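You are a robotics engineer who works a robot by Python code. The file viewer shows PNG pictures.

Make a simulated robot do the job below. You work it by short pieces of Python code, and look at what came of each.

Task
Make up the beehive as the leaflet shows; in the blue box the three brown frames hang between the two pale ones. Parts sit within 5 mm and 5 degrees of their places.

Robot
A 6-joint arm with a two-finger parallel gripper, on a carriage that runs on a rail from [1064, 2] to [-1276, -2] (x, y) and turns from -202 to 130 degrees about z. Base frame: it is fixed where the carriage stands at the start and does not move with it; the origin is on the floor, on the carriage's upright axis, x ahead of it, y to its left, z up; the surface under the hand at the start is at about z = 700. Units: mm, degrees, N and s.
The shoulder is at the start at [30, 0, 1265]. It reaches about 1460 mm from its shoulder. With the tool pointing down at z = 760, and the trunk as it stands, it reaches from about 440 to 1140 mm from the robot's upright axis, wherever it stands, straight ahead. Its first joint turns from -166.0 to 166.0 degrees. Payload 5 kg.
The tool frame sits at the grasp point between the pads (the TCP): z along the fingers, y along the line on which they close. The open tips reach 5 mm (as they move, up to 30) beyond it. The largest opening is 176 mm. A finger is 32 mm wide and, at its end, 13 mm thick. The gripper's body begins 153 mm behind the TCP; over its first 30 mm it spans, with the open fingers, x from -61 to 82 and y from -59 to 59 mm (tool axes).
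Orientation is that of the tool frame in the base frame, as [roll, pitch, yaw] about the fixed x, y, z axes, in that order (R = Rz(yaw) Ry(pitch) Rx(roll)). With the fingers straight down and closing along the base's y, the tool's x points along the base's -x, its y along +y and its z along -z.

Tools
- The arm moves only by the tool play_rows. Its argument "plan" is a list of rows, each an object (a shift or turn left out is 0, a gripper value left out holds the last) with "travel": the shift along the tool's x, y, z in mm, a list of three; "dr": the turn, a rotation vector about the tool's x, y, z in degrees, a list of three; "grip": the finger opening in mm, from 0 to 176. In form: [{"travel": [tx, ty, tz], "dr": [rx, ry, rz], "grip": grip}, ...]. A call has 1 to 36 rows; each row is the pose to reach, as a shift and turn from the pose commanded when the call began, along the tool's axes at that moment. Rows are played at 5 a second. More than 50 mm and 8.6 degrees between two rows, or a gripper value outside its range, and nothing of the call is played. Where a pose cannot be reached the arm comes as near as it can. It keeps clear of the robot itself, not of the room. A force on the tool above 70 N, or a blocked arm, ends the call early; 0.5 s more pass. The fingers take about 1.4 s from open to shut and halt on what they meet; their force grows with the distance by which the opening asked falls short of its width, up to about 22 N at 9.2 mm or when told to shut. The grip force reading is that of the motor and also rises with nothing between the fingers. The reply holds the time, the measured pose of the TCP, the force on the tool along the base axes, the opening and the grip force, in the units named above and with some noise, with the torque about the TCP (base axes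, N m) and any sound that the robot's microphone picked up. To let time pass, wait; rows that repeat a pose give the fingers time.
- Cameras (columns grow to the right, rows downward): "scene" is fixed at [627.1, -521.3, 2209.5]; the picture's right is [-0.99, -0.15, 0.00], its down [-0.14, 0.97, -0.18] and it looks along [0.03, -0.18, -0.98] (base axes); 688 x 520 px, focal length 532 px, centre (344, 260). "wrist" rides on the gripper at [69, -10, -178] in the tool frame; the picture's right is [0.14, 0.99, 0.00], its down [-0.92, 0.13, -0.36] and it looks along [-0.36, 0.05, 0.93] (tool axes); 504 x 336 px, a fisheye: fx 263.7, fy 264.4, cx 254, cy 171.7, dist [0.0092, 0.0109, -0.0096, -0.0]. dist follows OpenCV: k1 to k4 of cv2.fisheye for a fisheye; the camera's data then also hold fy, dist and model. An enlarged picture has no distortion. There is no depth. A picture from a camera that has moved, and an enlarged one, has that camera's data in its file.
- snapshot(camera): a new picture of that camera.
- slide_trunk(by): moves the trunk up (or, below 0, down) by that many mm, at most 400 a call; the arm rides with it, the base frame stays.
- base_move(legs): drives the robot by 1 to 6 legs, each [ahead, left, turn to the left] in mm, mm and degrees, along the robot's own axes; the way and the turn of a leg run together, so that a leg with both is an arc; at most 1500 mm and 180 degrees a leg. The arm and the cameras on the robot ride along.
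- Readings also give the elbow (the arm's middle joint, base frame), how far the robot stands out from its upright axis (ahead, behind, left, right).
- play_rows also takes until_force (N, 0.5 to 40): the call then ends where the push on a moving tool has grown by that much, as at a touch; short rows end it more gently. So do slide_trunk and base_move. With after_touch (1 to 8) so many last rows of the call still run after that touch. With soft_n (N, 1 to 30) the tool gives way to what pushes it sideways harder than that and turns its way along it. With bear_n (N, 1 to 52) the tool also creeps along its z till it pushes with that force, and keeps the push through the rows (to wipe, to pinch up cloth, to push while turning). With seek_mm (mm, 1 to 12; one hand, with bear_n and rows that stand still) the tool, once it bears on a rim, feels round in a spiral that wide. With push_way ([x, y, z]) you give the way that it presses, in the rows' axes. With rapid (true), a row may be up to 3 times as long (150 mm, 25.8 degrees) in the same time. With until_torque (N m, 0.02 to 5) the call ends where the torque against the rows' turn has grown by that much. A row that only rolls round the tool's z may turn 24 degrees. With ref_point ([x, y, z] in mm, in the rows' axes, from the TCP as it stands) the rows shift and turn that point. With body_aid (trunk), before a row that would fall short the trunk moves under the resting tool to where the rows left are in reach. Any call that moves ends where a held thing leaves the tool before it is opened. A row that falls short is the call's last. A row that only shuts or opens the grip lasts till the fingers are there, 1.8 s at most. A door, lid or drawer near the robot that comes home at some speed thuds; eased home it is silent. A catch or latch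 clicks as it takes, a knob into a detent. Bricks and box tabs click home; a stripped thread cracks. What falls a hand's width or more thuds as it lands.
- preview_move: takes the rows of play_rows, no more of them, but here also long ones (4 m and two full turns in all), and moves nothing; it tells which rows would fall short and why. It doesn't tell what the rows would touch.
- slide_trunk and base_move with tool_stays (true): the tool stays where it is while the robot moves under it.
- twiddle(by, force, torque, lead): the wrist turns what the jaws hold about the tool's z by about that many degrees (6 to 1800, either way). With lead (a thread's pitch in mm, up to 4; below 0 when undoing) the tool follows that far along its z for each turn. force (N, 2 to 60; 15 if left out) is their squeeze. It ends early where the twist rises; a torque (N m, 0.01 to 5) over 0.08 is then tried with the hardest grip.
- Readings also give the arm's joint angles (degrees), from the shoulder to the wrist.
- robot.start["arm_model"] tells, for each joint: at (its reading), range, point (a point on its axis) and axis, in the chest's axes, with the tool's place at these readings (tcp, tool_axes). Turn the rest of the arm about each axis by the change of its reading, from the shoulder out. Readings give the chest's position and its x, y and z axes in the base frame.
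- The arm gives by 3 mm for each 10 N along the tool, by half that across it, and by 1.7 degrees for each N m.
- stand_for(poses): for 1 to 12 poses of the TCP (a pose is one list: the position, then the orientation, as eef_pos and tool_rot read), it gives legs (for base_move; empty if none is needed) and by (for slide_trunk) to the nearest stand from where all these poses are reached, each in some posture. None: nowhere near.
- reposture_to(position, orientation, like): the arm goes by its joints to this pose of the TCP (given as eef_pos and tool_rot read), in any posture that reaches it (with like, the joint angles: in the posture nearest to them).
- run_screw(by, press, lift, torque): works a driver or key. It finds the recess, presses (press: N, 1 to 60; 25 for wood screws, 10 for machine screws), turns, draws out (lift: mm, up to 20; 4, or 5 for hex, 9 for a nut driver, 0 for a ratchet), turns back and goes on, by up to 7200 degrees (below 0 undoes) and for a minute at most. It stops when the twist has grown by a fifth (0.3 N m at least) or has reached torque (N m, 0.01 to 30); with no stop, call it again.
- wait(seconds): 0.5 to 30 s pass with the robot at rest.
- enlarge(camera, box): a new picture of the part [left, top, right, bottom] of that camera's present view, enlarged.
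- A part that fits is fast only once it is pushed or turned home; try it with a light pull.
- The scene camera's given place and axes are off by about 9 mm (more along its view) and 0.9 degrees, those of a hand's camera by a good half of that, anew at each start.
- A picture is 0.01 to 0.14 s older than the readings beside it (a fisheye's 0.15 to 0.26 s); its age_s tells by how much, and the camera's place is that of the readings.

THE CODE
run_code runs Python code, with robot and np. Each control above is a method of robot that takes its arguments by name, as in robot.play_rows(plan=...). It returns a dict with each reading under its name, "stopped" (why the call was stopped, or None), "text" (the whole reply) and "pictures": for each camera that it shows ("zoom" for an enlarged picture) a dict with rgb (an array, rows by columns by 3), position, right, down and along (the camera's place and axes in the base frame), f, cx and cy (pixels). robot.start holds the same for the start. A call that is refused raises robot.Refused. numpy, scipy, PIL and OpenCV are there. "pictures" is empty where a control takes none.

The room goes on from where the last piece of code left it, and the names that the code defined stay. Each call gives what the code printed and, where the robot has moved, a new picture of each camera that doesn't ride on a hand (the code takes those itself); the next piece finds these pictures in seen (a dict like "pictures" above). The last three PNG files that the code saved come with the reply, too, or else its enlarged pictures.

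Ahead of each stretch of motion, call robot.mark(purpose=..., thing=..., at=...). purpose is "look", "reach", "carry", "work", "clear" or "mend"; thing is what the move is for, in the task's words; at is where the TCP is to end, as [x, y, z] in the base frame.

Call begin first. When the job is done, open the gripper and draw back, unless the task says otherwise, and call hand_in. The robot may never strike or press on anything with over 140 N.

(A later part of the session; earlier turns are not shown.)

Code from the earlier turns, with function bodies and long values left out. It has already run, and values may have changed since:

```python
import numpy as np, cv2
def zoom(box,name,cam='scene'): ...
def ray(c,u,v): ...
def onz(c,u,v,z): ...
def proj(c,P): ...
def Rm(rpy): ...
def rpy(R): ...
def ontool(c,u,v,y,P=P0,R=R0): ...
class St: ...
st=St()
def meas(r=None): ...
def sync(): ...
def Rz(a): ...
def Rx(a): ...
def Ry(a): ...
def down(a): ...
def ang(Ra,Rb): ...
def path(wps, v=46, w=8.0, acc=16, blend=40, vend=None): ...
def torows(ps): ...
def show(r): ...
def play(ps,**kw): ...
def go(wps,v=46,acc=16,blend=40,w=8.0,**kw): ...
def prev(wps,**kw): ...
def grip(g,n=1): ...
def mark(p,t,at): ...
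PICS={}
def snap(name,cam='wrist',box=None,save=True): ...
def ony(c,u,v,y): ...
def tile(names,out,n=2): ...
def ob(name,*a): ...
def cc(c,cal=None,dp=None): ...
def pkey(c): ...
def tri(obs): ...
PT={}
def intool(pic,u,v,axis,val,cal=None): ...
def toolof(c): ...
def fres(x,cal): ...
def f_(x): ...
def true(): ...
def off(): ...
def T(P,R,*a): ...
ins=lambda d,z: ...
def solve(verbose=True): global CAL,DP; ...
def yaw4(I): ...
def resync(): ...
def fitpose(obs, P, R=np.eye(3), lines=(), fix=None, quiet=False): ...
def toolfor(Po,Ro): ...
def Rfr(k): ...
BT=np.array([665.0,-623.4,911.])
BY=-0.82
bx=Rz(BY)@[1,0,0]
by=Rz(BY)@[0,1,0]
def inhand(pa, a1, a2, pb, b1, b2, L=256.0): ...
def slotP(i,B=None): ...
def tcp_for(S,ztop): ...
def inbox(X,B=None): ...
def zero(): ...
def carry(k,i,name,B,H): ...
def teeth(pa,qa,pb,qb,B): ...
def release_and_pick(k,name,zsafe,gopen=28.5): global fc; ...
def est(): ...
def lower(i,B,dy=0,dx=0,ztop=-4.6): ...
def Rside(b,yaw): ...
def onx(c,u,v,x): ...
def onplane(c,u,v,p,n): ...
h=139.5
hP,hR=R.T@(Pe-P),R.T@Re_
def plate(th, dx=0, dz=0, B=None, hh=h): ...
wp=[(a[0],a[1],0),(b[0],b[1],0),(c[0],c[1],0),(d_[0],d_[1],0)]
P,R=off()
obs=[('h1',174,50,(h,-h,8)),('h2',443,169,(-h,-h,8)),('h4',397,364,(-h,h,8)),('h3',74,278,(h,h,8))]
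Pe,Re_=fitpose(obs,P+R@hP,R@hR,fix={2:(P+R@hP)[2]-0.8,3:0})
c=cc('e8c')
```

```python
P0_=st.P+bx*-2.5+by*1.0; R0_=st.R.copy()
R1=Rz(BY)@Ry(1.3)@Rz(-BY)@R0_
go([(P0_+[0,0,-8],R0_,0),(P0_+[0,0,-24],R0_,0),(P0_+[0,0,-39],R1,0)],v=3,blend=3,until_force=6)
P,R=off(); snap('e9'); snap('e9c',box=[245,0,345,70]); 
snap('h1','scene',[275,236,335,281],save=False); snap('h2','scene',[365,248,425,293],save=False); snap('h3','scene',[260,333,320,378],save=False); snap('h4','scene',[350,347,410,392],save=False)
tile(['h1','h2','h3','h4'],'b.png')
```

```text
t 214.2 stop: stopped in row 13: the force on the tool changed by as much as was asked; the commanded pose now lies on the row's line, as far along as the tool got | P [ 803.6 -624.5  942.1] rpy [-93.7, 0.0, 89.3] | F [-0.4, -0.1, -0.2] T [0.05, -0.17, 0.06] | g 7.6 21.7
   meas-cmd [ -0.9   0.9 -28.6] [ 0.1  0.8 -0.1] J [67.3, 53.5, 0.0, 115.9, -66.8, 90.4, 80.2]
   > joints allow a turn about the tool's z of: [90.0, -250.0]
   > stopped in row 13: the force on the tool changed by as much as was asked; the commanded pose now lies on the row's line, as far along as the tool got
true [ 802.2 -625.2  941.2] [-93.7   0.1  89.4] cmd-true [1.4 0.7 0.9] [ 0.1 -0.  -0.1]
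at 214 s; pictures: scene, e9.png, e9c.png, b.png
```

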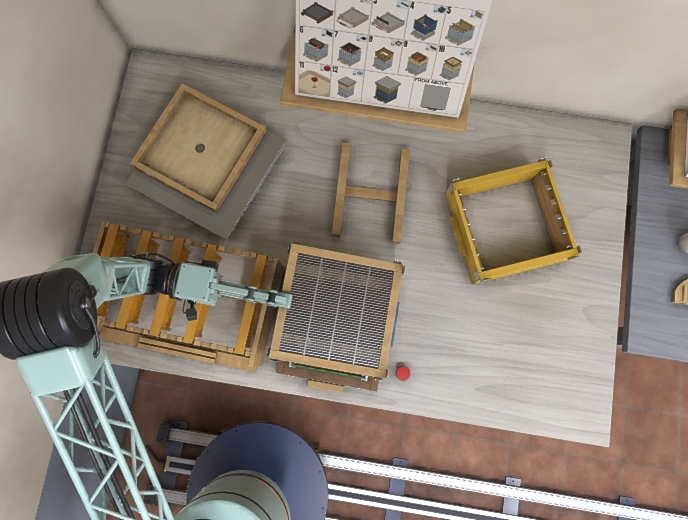

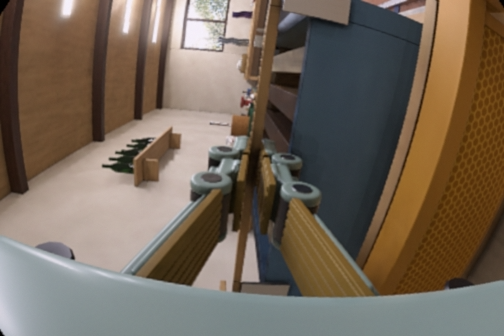

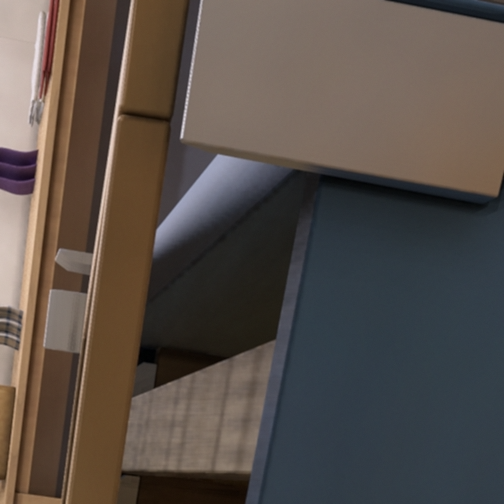

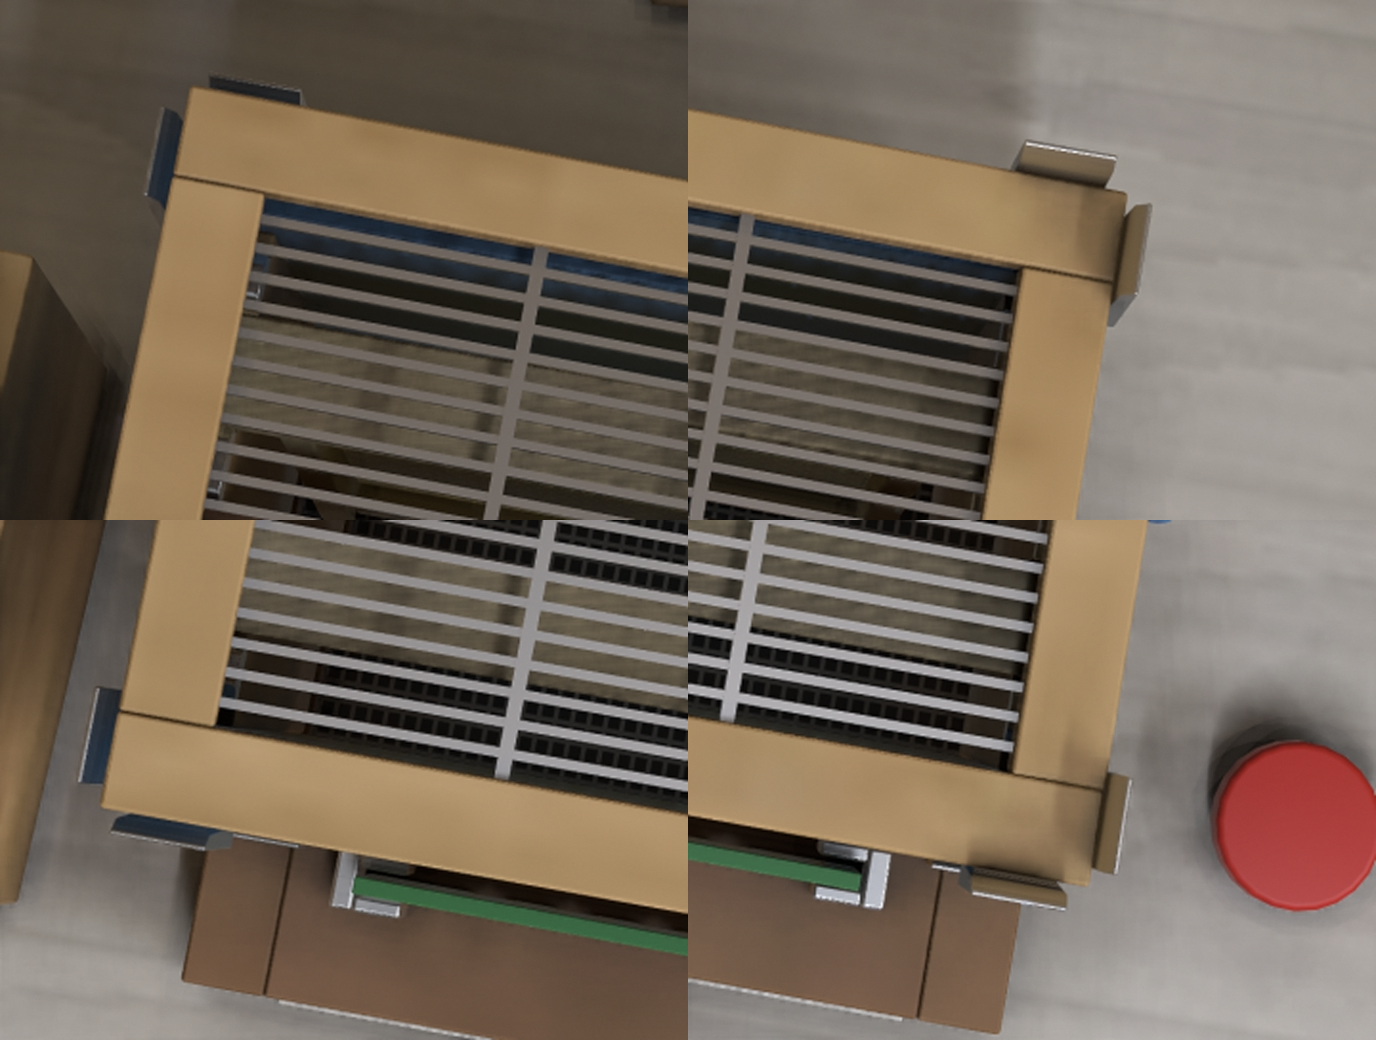

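```python
mark('clear','queen excluder',st.P+bx*45+[0,0,-4])
p=st.P.copy()
play([(p+[0,0,2.6],st.R,13.),(p+[0,0,5.0],st.R,18.),(p+[0,0,5.0],st.R,18.)])
p=st.P.copy()
go([(p+bx*5+[0,0,-2.3],None,18),(p+bx*27+[0,0,-9.3],None,18),(p+bx*42+[0,0,-10],None,18)],v=3,blend=1,until_force=9)
P,R=off(); snap('e9'); snap('e9c',box=[245,0,345,70]); 
snap('h1','scene',[275,236,335,281],save=False); snap('h2','scene',[365,248,425,293],save=False); snap('h3','scene',[260,333,320,378],save=False); snap('h4','scene',[350,347,410,392],save=False)
tile(['h1','h2','h3','h4'],'b.png')
```

```text
t 214.9 stop: None | P [ 802.9 -624.4  946.2] rpy [-93.9, 0.1, 89.3] | F [1.8, 0.0, 1.5] T [0.02, -0.06, -0.01] | g 17.6 0.0
   meas-cmd [-0.7  0.1 -0.9] [-0.1 -0.2  0. ] J [67.3, 52.9, 0.0, 116.0, -66.8, 90.4, 79.8]
   > joints allow a turn about the tool's z of: [90.0, -250.0]
t 218.3 stop: None | P [ 844.  -624.   937.3] rpy [-93.6, 0.0, 89.4] | F [-1.9, 0.6, 5.0] T [-0.02, 0.06, -0.02] | g 19.0 2.8
   meas-cmd [-1.6  1.1  0.2] [0.  0.1 0.1] J [64.1, 54.3, 0.0, 113.6, -63.8, 91.7, 79.2]
   > joints allow a turn about the tool's z of: [90.0, -250.0]
true [ 842.7 -623.6  936.4] [-93.5   0.1  89.3] cmd-true [ 2.9 -1.5  0.7] [ 0.1 -0.2 -0. ]
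at 218 s; pictures: scene, e9.png, e9c.png, b.png
```

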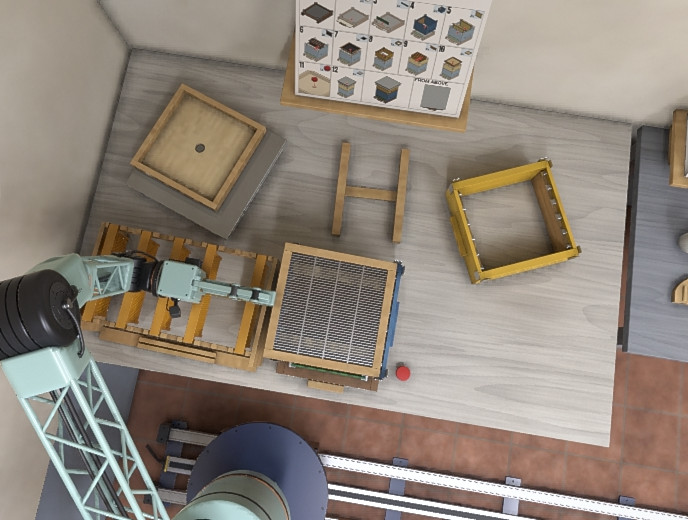

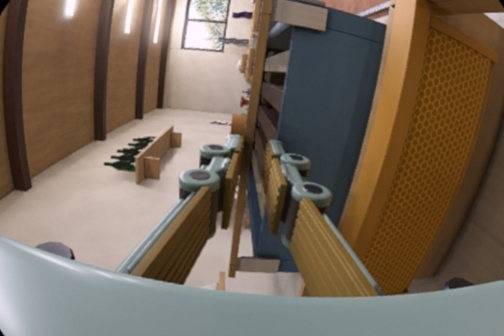

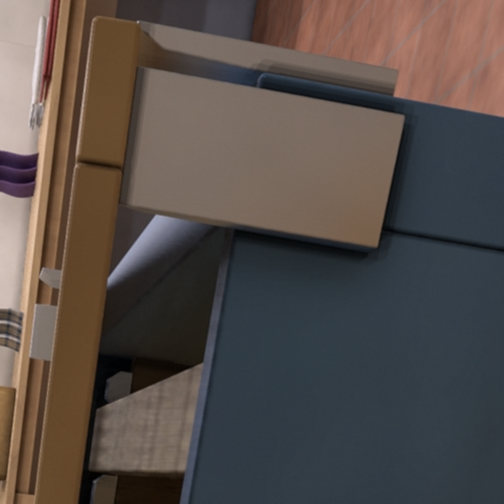

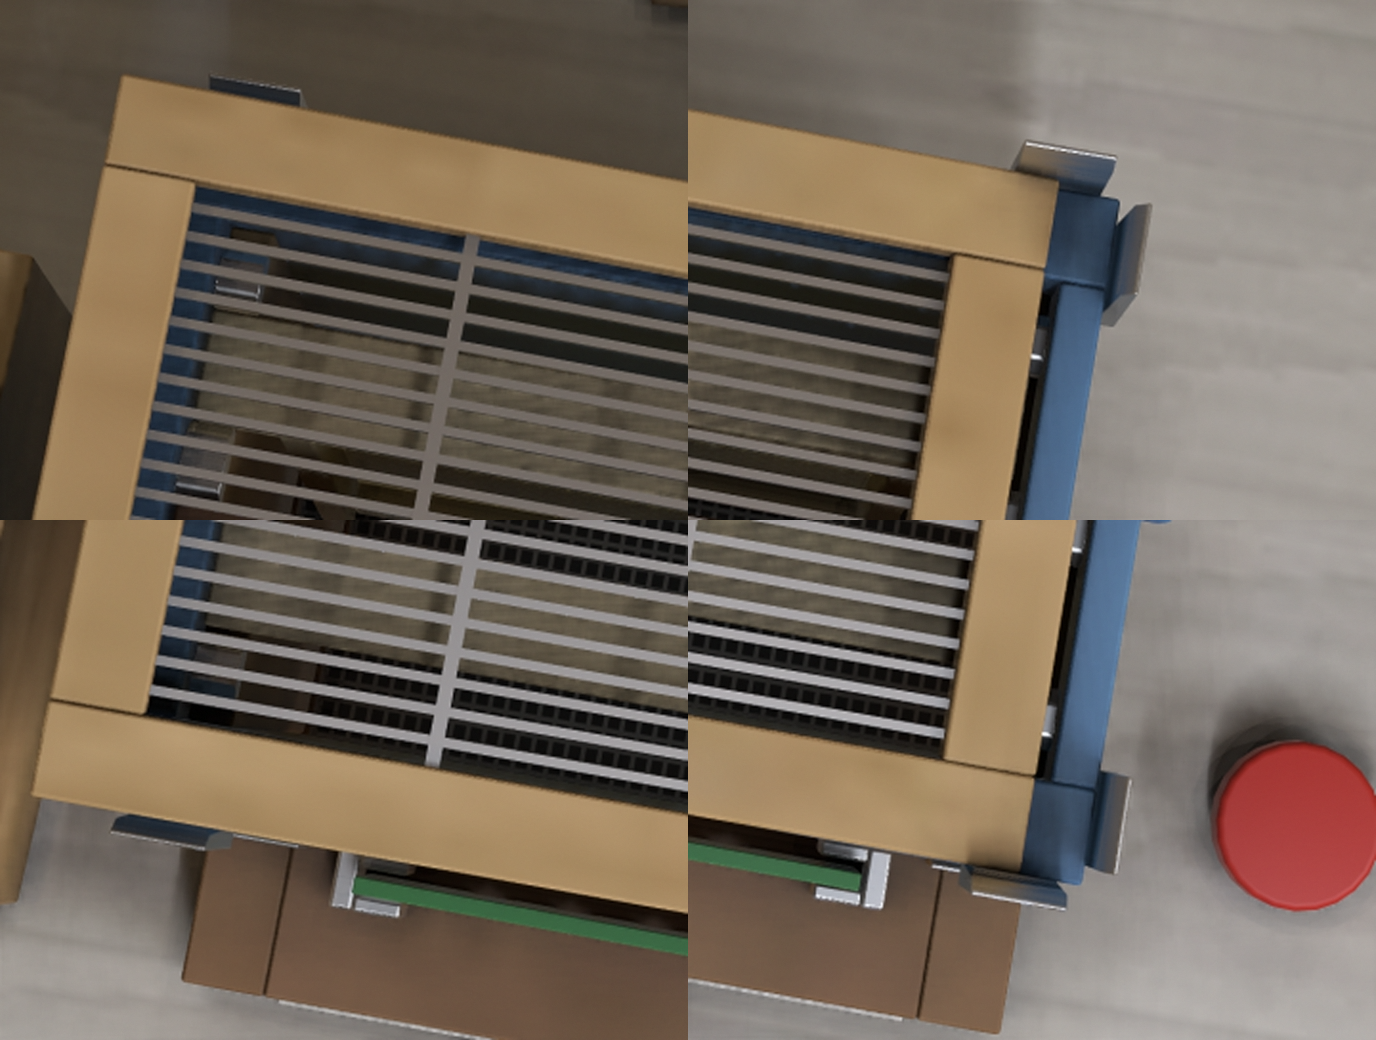

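```python
p=st.P.copy()
mark('mend','queen excluder, nudge it off the guides',p+bx*-10+[0,0,18])
go([(p+bx*1+[0,0,3.5],None,18),(p+bx*8+[0,0,5],None,18),(p+bx*8+[0,0,18.5],None,18)],v=5,blend=2)
P,R=off(); print('tip',inbox(P+R@[0,15.5,27.5]))
go([(st.P-bx*((inbox(P+R@[0,15.5,27.5])[0]+inbox(meas()[0]+R@[0,15.5,27.5])[0])/2-141.5),None,18)],v=2.5,until_force=5)
P,R=off(); print('tip',inbox(P+R@[0,15.5,27.5])); snap('e9'); snap('e9c',box=[245,0,345,70]); 
snap('h1','scene',[275,236,335,281],save=False); snap('h2','scene',[365,248,425,293],save=False); snap('h3','scene',[260,333,320,378],save=False); snap('h4','scene',[350,347,410,392],save=False)
tile(['h1','h2','h3','h4'],'b.png')
```

```text
t 219.7 stop: None | P [ 852.5 -625.2  955.8] rpy [-93.8, 0.1, 89.3] | F [0.3, 0.4, -0.7] T [0.05, 0.0, 0.01] | g 17.8 0.0
   meas-cmd [-1.1  0.   0.2] [-0.1 -0.1  0. ] J [63.6, 52.8, 0.0, 113.4, -63.2, 92.4, 77.7]
   > joints allow a turn about the tool's z of: [90.0, -250.0]
true [ 852.3 -625.7  955.6] [-93.9   0.2  89.3] cmd-true [1.3 0.5 0. ] [0.2 0.2 0. ]
tip [161.    0.3  27.8]
t 221.6 stop: stopped in row 7: the force on the tool changed by as much as was asked; the commanded pose now lies on the row's line, as far along as the tool got | P [ 839.3 -625.5  954.4] rpy [-93.7, 0.1, 89.3] | F [0.0, 0.1, 0.0] T [-0.03, 0.02, 0.01] | g 17.8 0.1
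   meas-cmd [-14.3  -0.3  -1.2] [-0.1  0.  -0. ] J [64.4, 52.7, 0.0, 114.1, -64.1, 92.0, 78.2]
   > joints allow a turn about the tool's z of: [90.0, -250.0]
   > stopped in row 7: the force on the tool changed by as much as was asked; the commanded pose now lies on the row's line, as far along as the tool got
true [ 840.3 -624.8  954.9] [-93.7   0.1  89.2] cmd-true [-1.  -0.7 -0.5] [-0.1 -0.   0.1]
tip [148.8   1.   27.1]
at 222 s; pictures: scene, e9.png, e9c.png, b.png
```

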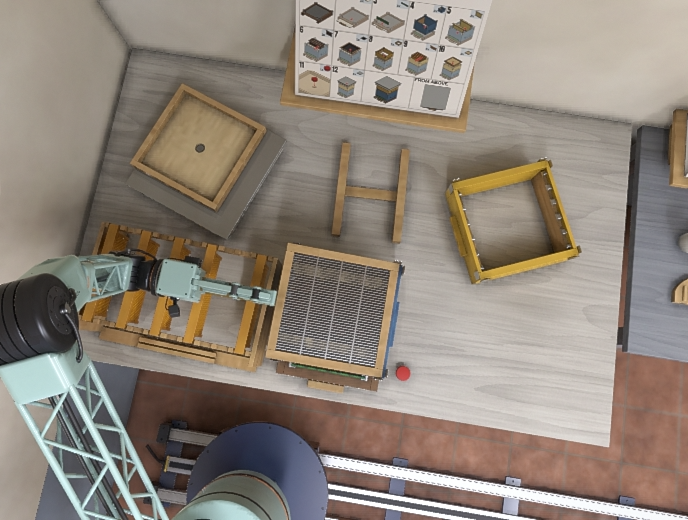

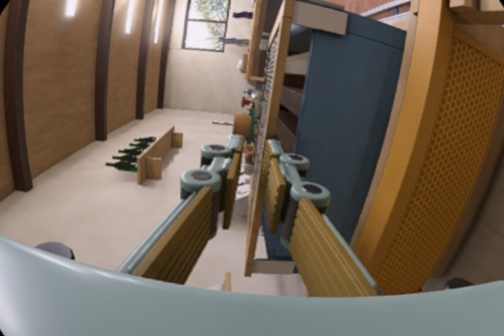

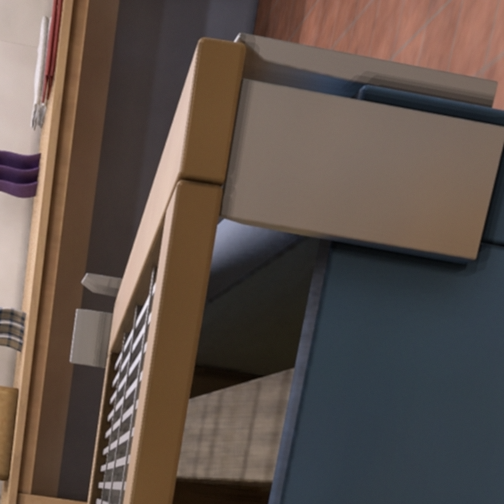

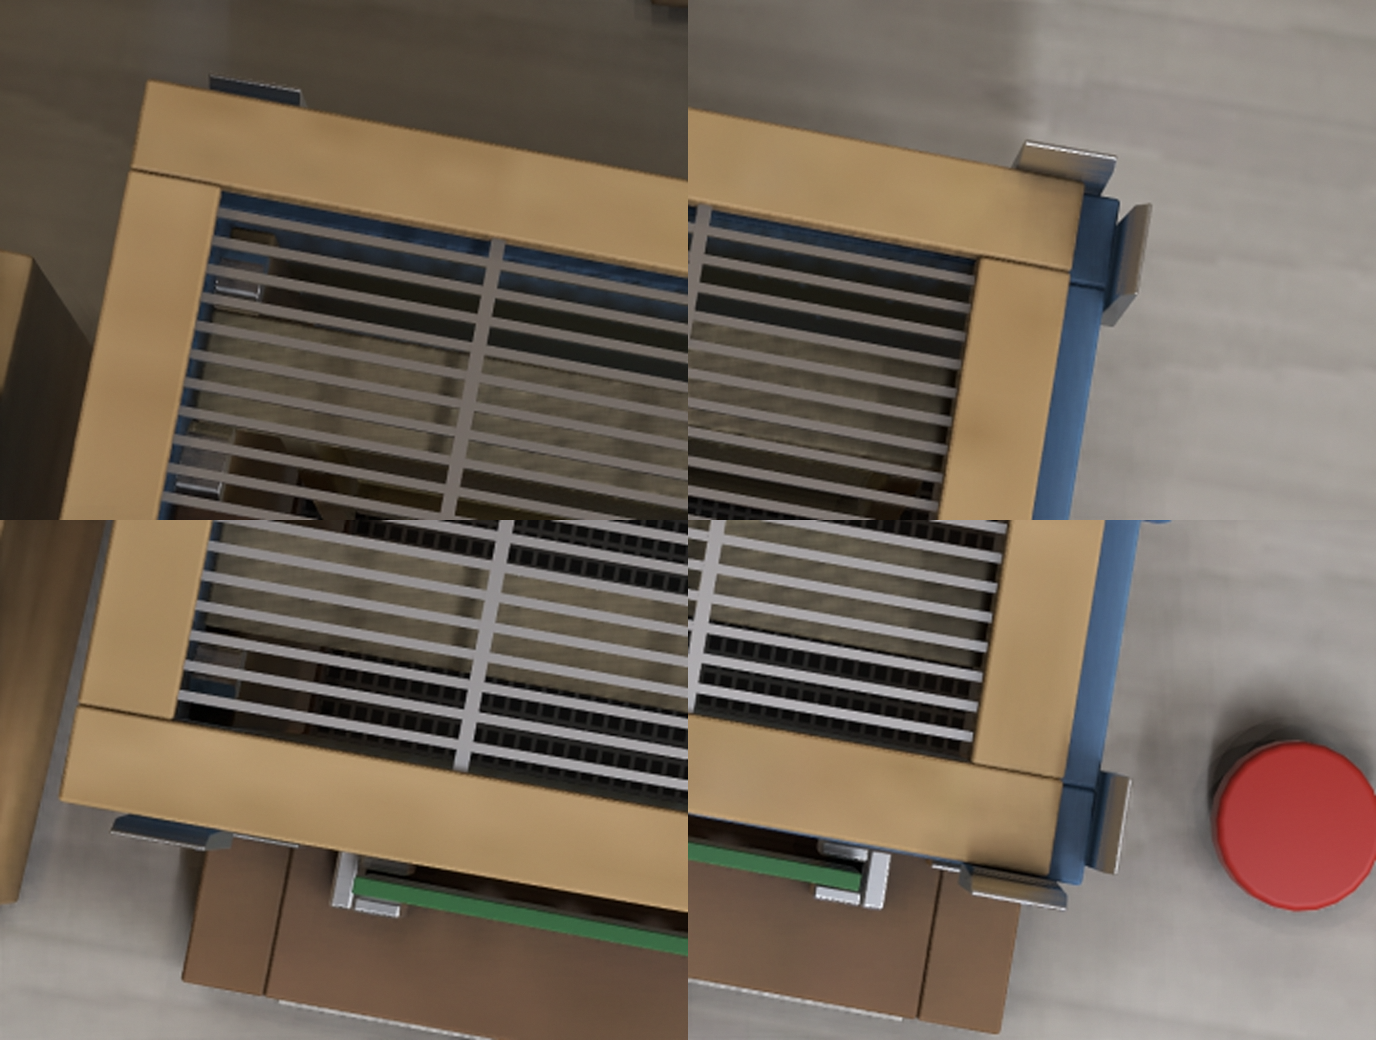

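```python
c=cc('e9c'); P,R=toolof(PICS['e9c'])
em=(onplane(c,178,180,BT+bx*148.5,bx)+onplane(c,222,185,BT+bx*148.5,bx))/2; print(inbox(em),R.T@(em-P))
dz=(R.T@(em-P))[1]
p=st.P.copy(); mark('mend','queen excluder, pinch its edge again',p+bx*-11+[0,0,-dz])
r=go([(p+bx*3,None,18),(p+bx*3+[0,0,-dz],None,18),(p+bx*-11.5+[0,0,-dz-0.7],None,18)],v=4,blend=1.5,until_force=4)
off()
if not r['stopped']:
    grip(0); off()
    p=st.P.copy(); R1=Rz(BY)@Ry(1.2)@Rz(-BY)@st.R
    go([(p+[0,0,3],R1,0)],v=2)
    P,R=off()
snap('e9'); snap('e9c',box=[245,0,345,70]); 
snap('h1','scene',[275,236,335,281],save=False); snap('h2','scene',[365,248,425,293],save=False); snap('h3','scene',[260,333,320,378],save=False); snap('h4','scene',[350,347,410,392],save=False)
tile(['h1','h2','h3','h4'],'b.png')
```

```text
[148.5 119.   31.3] [117.9  11.2  27.5]
t 223.7 stop: None | P [ 827.7 -623.9  942.6] rpy [-93.7, 0.1, 89.3] | F [0.9, 0.0, 0.0] T [0.04, -0.03, 0.0] | g 17.8 0.0
   meas-cmd [-0.1  1.4  0.1] [ 0. -0. -0.] J [65.3, 53.6, 0.0, 114.6, -64.9, 91.3, 79.3]
   > joints allow a turn about the tool's z of: [90.0, -250.0]
true [ 827.9 -625.6  942.8] [-93.7   0.1  89.4] cmd-true [-0.1  0.2 -0.4] [ 0.   0.  -0.1]
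t 224.5 stop: None | P [ 827.6 -623.9  942.3] rpy [-93.7, 0.0, 89.3] | F [1.1, -0.4, -0.4] T [0.02, 0.07, -0.04] | g 7.8 21.8
   meas-cmd [-0.2  1.4 -0.2] [ 0.1 -0.  -0. ] J [65.3, 53.6, 0.0, 114.6, -64.9, 91.3, 79.3]
   > mean force: [0.19, -0.02, -0.08]
   > joints allow a turn about the tool's z of: [90.0, -250.0]
true [ 827.8 -625.5  942.5] [-93.7   0.1  89.4] cmd-true [-0.   0.2 -0. ] [ 0.   0.  -0.1]
t 225.4 stop: None | P [ 827.7 -623.4  945. ] rpy [-92.9, 0.0, 89.3] | F [-0.5, 0.5, -1.6] T [0.08, -0.24, 0.07] | g 7.8 21.4
   meas-cmd [-0.1  1.9 -0.5] [ 0.1 -0.4 -0. ] J [65.3, 53.7, 0.0, 114.5, -65.0, 91.9, 79.4]
   > joints allow a turn about the tool's z of: [90.0, -250.0]
true [ 828.4 -625.5  945.6] [-93.    0.1  89.4] cmd-true [-0.6  0.2 -0.1] [ 0.   0.5 -0.1]
at 225 s; pictures: scene, e9.png, e9c.png, b.png
```

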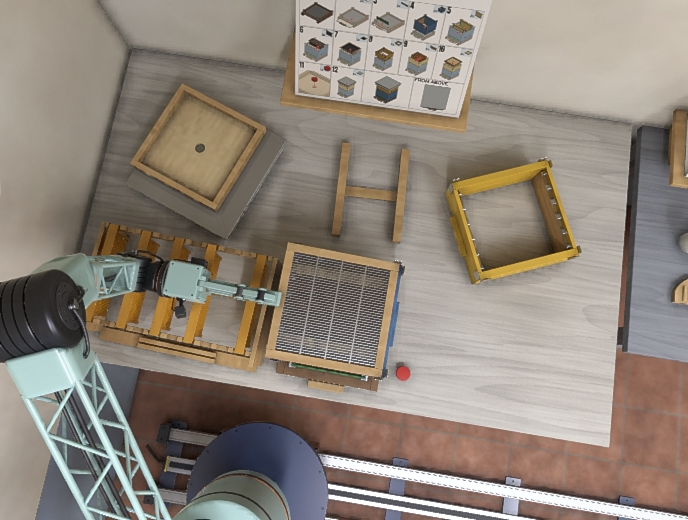

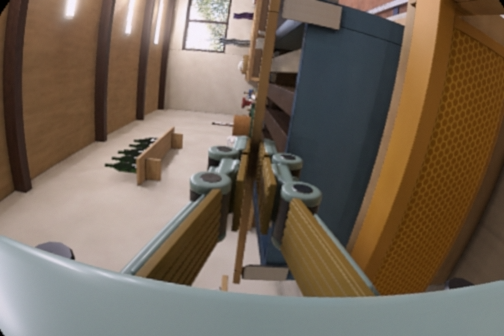

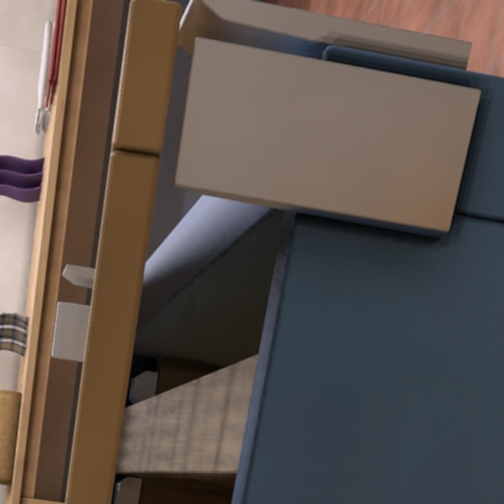

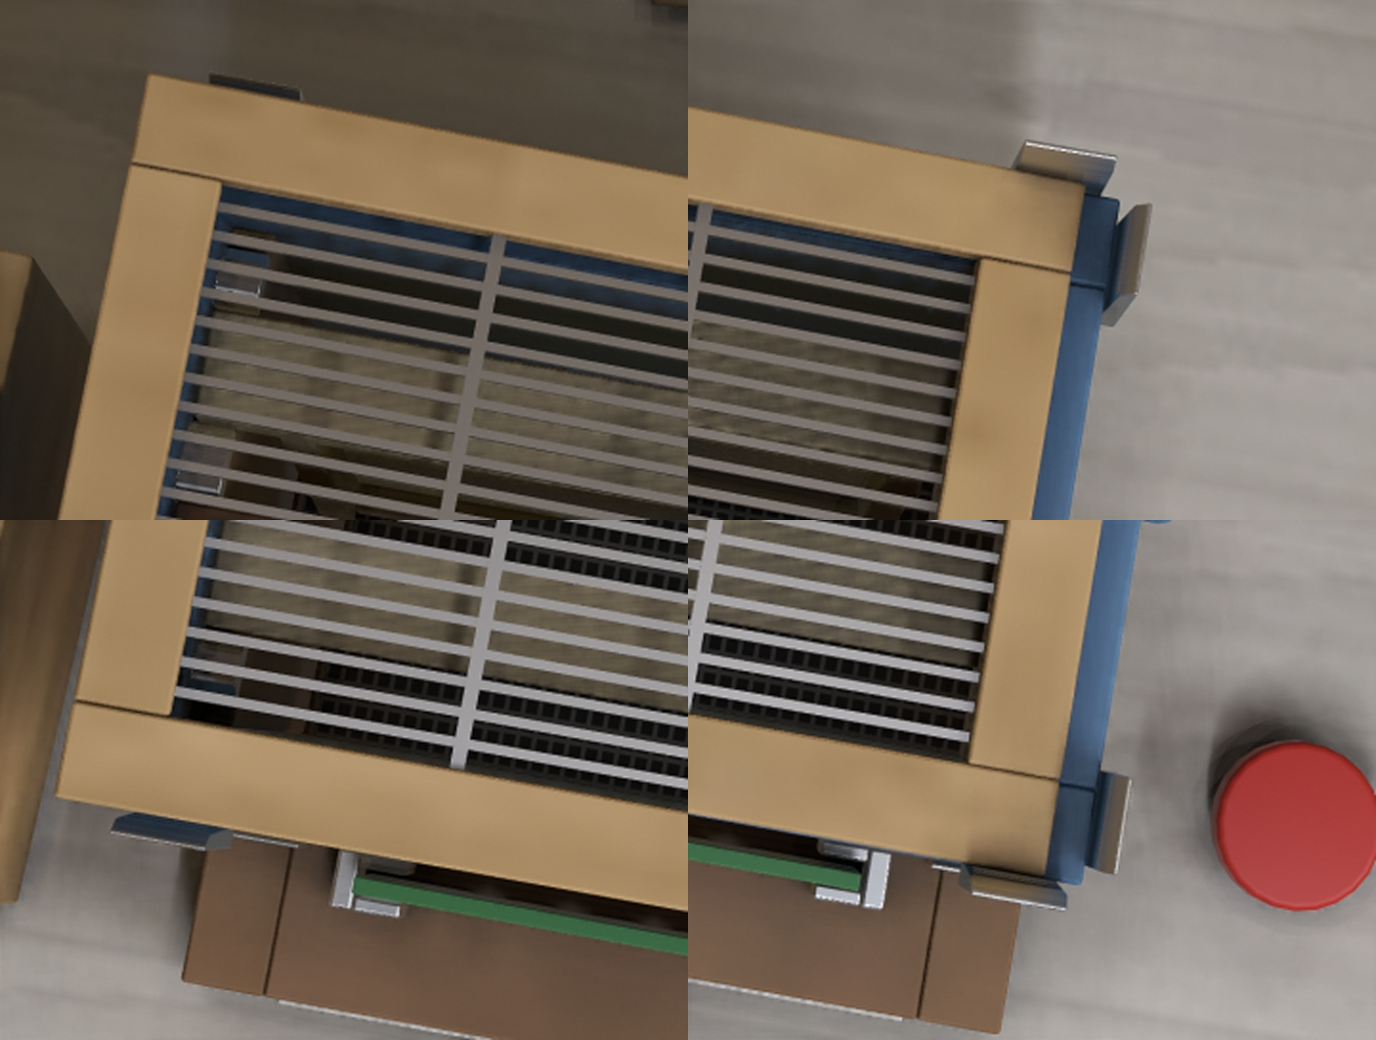

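```python
p=st.P.copy(); q=p+bx*-9.3+by*1.0
mark('mend','queen excluder, set it between the guides',q+[0,0,-10])
r=go([(p+[0,0,2],None,0),(q+[0,0,2],None,0),(q+[0,0,-11],None,0)],v=2.5,blend=1.5,until_force=6)
P,R=off(); snap('e9c',box=[245,0,345,70]); 
snap('h1','scene',[275,236,335,281],save=False); snap('h2','scene',[365,248,425,293],save=False); snap('h3','scene',[260,333,320,378],save=False); snap('h4','scene',[350,347,410,392],save=False)
tile(['h1','h2','h3','h4'],'b.png')
```

```text
t 227.8 stop: None | P [ 820.3 -624.8  934.7] rpy [-91.9, 0.1, 89.2] | F [0.7, -0.2, -1.1] T [0.11, 0.02, -0.08] | g 7.8 20.8
   meas-cmd [ 1.8 -0.6  0.2] [ 0.   0.6 -0.1] J [65.9, 55.1, 0.0, 114.6, -65.7, 92.3, 80.7]
   > joints allow a turn about the tool's z of: [90.0, -250.0]
true [ 819.9 -624.7  934.2] [-92.    0.1  89.1] cmd-true [-1.4  0.5  0.2] [ 0.  -0.5  0.2]
at 228 s; pictures: scene, e9c.png, b.png
```

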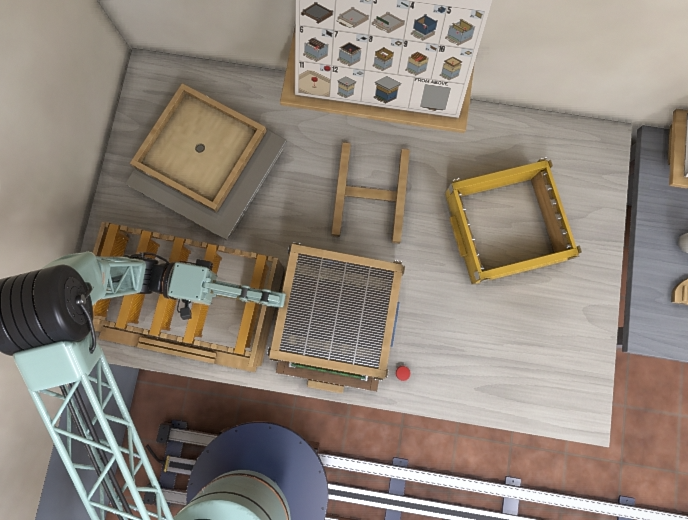

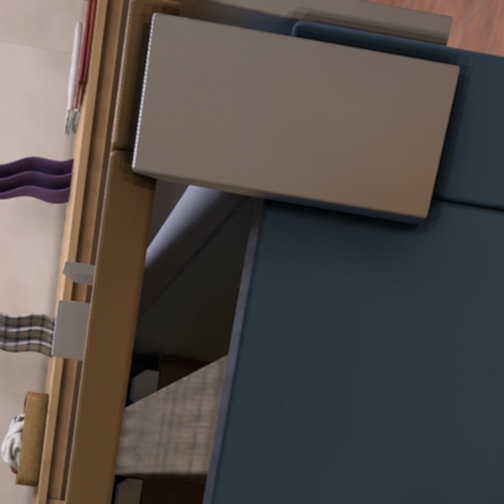

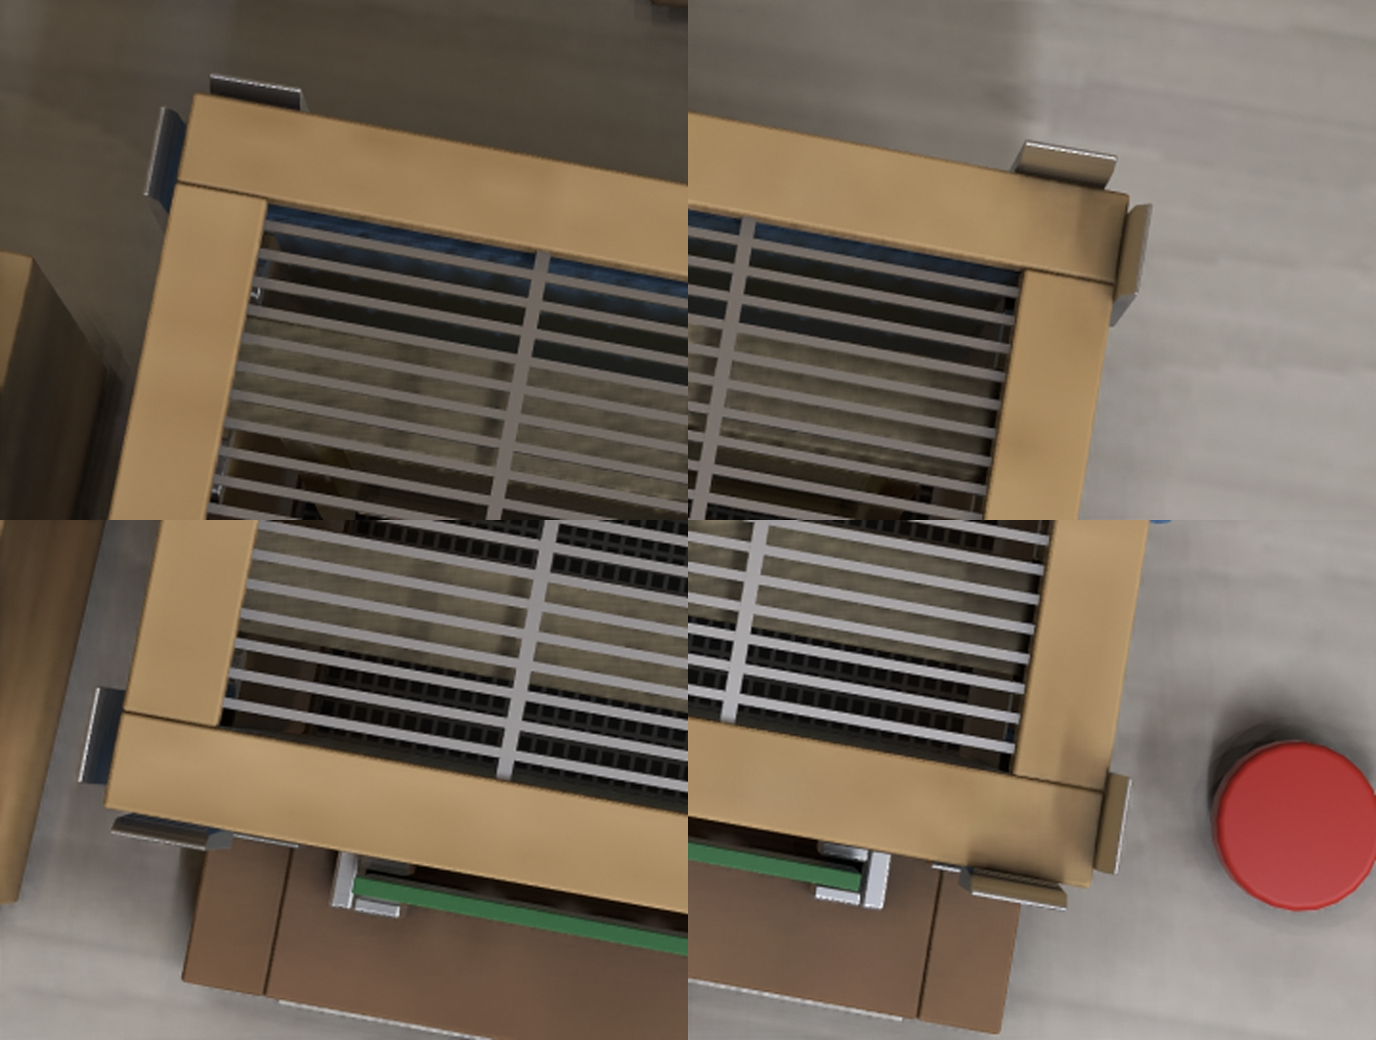

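```python
p=st.P.copy(); mark('clear','queen excluder',p+bx*30)
play([(p+[0,0,1.8],st.R,12.),(p+[0,0,3.6],st.R,17.),(p+[0,0,3.6],st.R,17.)])
p=st.P.copy()
go([(p+bx*12+[0,0,-4.2],None,17),(p+bx*28+[0,0,-4.5],None,17)],v=3,blend=1,until_force=8)
P,R=off(); snap('e9'); snap('e9c',box=[245,0,345,70]); 
snap('h1','scene',[275,236,335,281],save=False); snap('h2','scene',[365,248,425,293],save=False); snap('h3','scene',[260,333,320,378],save=False); snap('h4','scene',[350,347,410,392],save=False)
tile(['h1','h2','h3','h4'],'b.png')
```

```text
t 228.5 stop: None | P [ 819.1 -621.2  938.8] rpy [-92.6, 0.1, 89.4] | F [-0.7, 0.3, 0.2] T [0.01, -0.09, 0.04] | g 16.8 0.9
   meas-cmd [0.6 3.  0.7] [-0.  -0.1  0.1] J [65.9, 54.4, 0.0, 114.9, -65.6, 91.8, 80.3]
   > joints allow a turn about the tool's z of: [90.0, -250.0]
t 230.9 stop: None | P [ 847.5 -623.2  934.3] rpy [-92.5, 0.1, 89.3] | F [-0.4, 0.4, 0.3] T [0.0, -0.04, 0.03] | g 16.6 0.0
   meas-cmd [1.  1.4 0.7] [-0.  0. -0.] J [63.9, 55.2, 0.0, 113.2, -63.6, 92.6, 79.6]
   > joints allow a turn about the tool's z of: [90.0, -250.0]
true [ 846.5 -623.5  934.5] [-92.3   0.   89.3] cmd-true [ 0.  -1.1 -1. ] [-0.1 -0.1 -0. ]
at 231 s; pictures: scene, e9.png, e9c.png, b.png
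```

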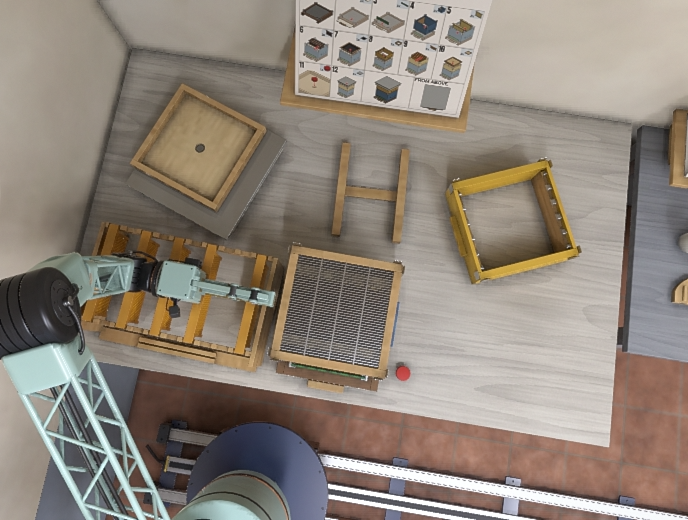

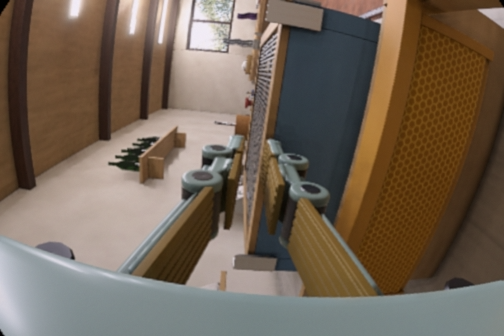

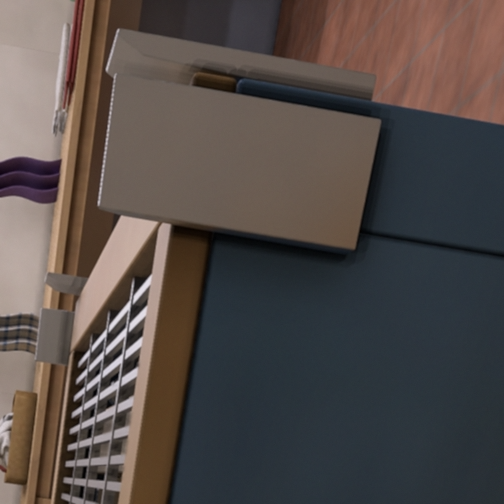

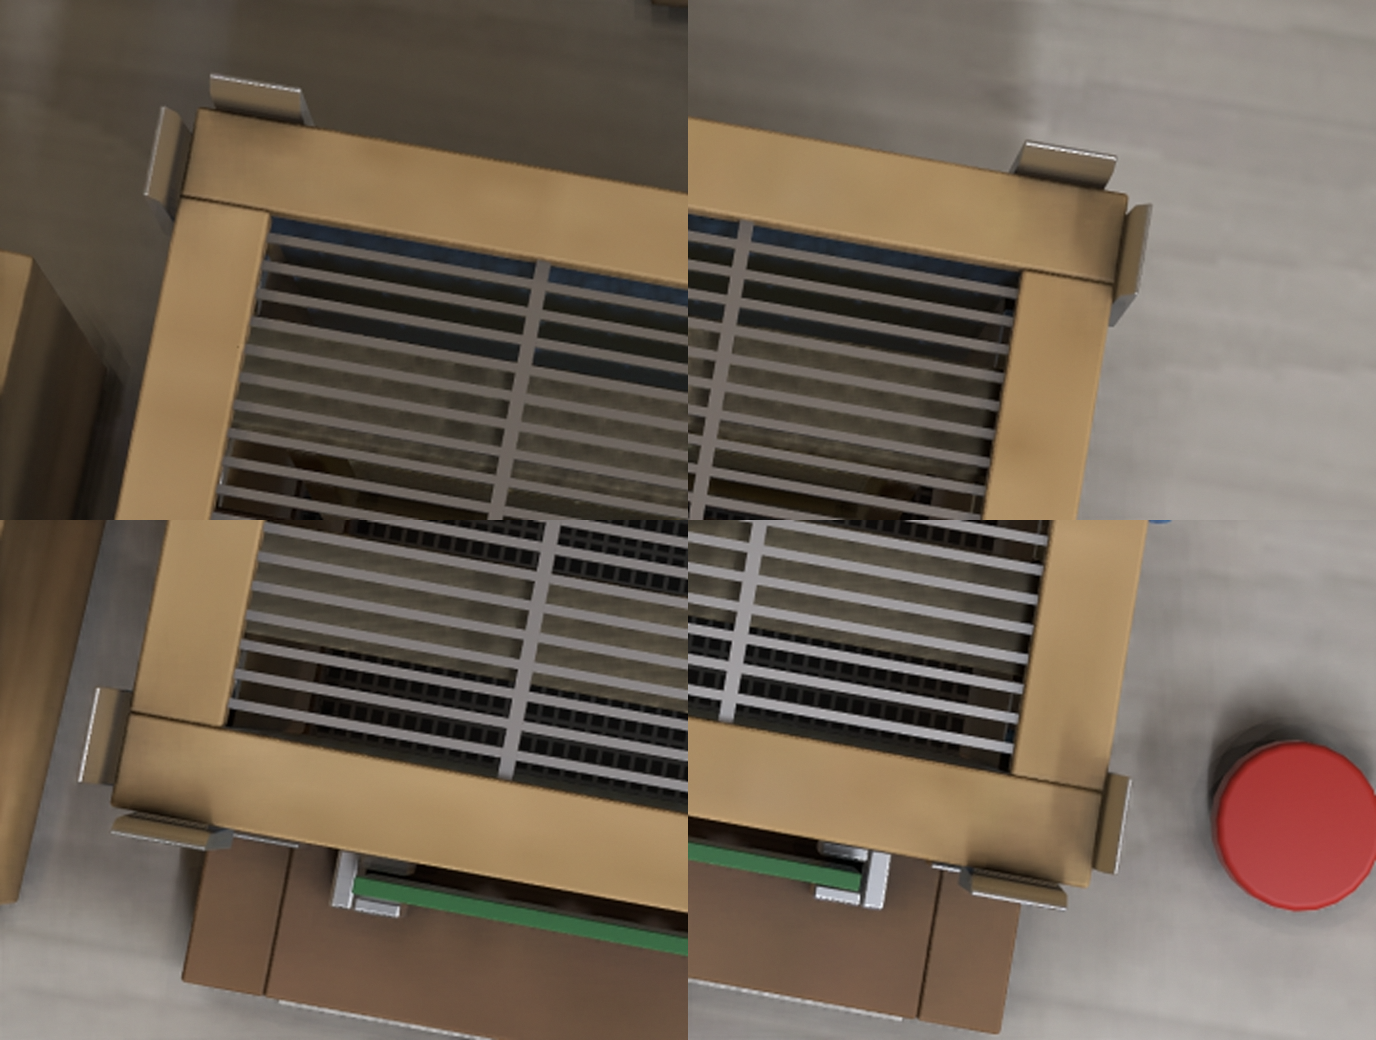

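```python
y1n=snap('y1n','scene',[438,165,498,210],save=False); y4n=snap('y4n','scene',[535,225,595,270],save=False)
for a_,b_ in ((PICS['y1'],y1n),(PICS['y4'],y4n)):
    print(cv2.phaseCorrelate(cv2.cvtColor(a_['rgb'],cv2.COLOR_RGB2GRAY).astype(np.float32),cv2.cvtColor(b_['rgb'],cv2.COLOR_RGB2GRAY).astype(np.float32)))
zy=PT['ny3'][2]; IY=[onz(cc('y1'),217,280,zy),onz(cc('y2'),394,224,zy),PT['ny3'],PT['ny4']]; YC=np.mean(IY,0); YY=np.mean(yaw4(IY)); YW=YC+Rz(YY)@[0,130,0]; print(YC,YY,YW)
zero()
wp=[([865,-635,1005],Rside(20,BY),22),([600,-730,1030],Rz(40)@Rside(70,BY),30),(YW+[40,10,130],down(YY-6),36),(YW+[0,0,46],down(YY),36)]
prev(wp+[(YW+[0,0,-62],down(YY),32)])
```

```text
((-0.011721378570371144, -0.04383218387255283), 0.9623431911390015)
((-0.0035464621369101224, 0.02531162889204097), 0.8879279248900865)
[ 227.2 -962.1  797.5] 23.44899632530816 [ 175.5 -842.8  797.5]
every row is in reach
at 231 s; pictures: scene, 575_zoom.png, 576_zoom.png
```

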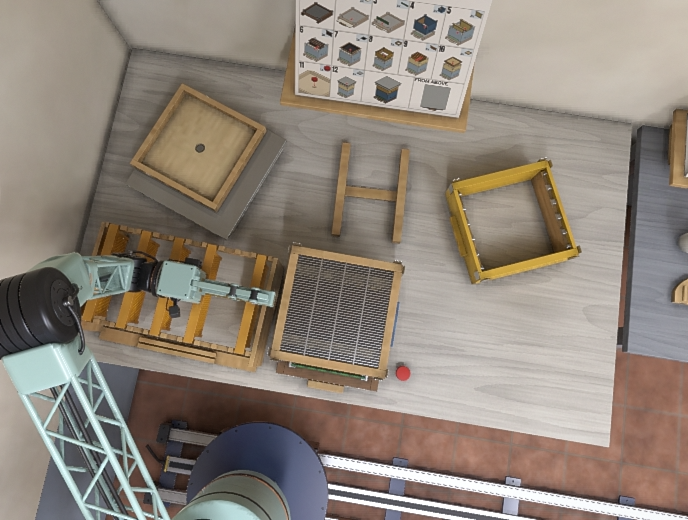

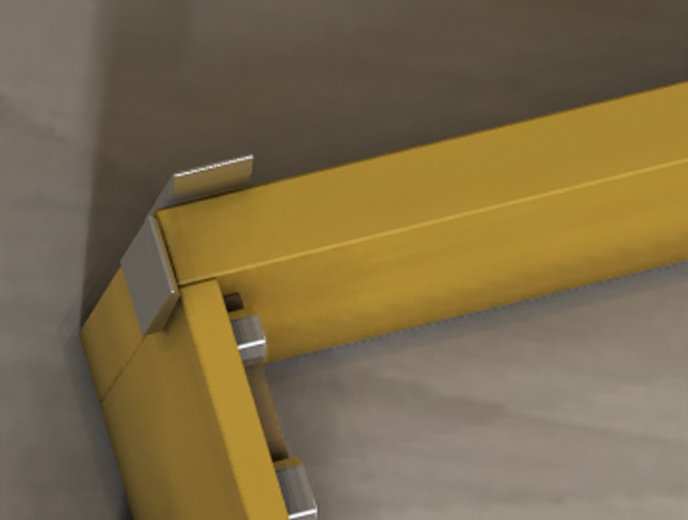

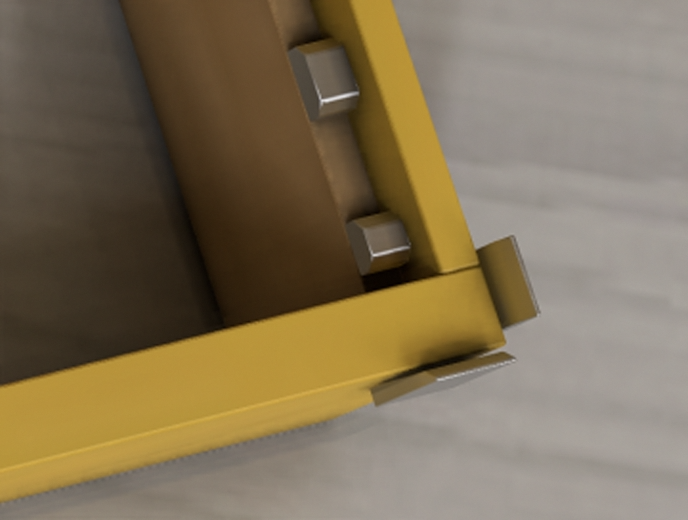

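```python
mark('reach','yellow box',YW+[0,0,-61])
go(wp,v=46,acc=12,blend=45)
P,R=off(); snap('y5'); snap('y5a',box=[225,0,315,90],save=False); snap('y5b',box=[195,215,285,305],save=False); tile(['y5a','y5b'],'a.png')
```

```text
t 236.7 stop: None | P [ 177.1 -842.1  843.6] rpy [179.7, 0.2, -156.5] | F [-0.7, -0.3, -0.6] T [0.01, -0.02, 0.04] | g 35.7 0.0
   meas-cmd [1.6 0.7 0.1] [ 0.3 -0.1  0.1] J [129.2, 70.9, 0.0, 31.7, -0.2, 77.6, -153.1]
   > joints allow a turn about the tool's z of: [320.0, -20.0]
true [ 176.5 -841.   844.2] [ 179.7    0.2 -156.5] cmd-true [-1.  -1.8 -0.6] [-0.3  0.  -0.1]
at 237 s; pictures: scene, y5.png, a.png
```

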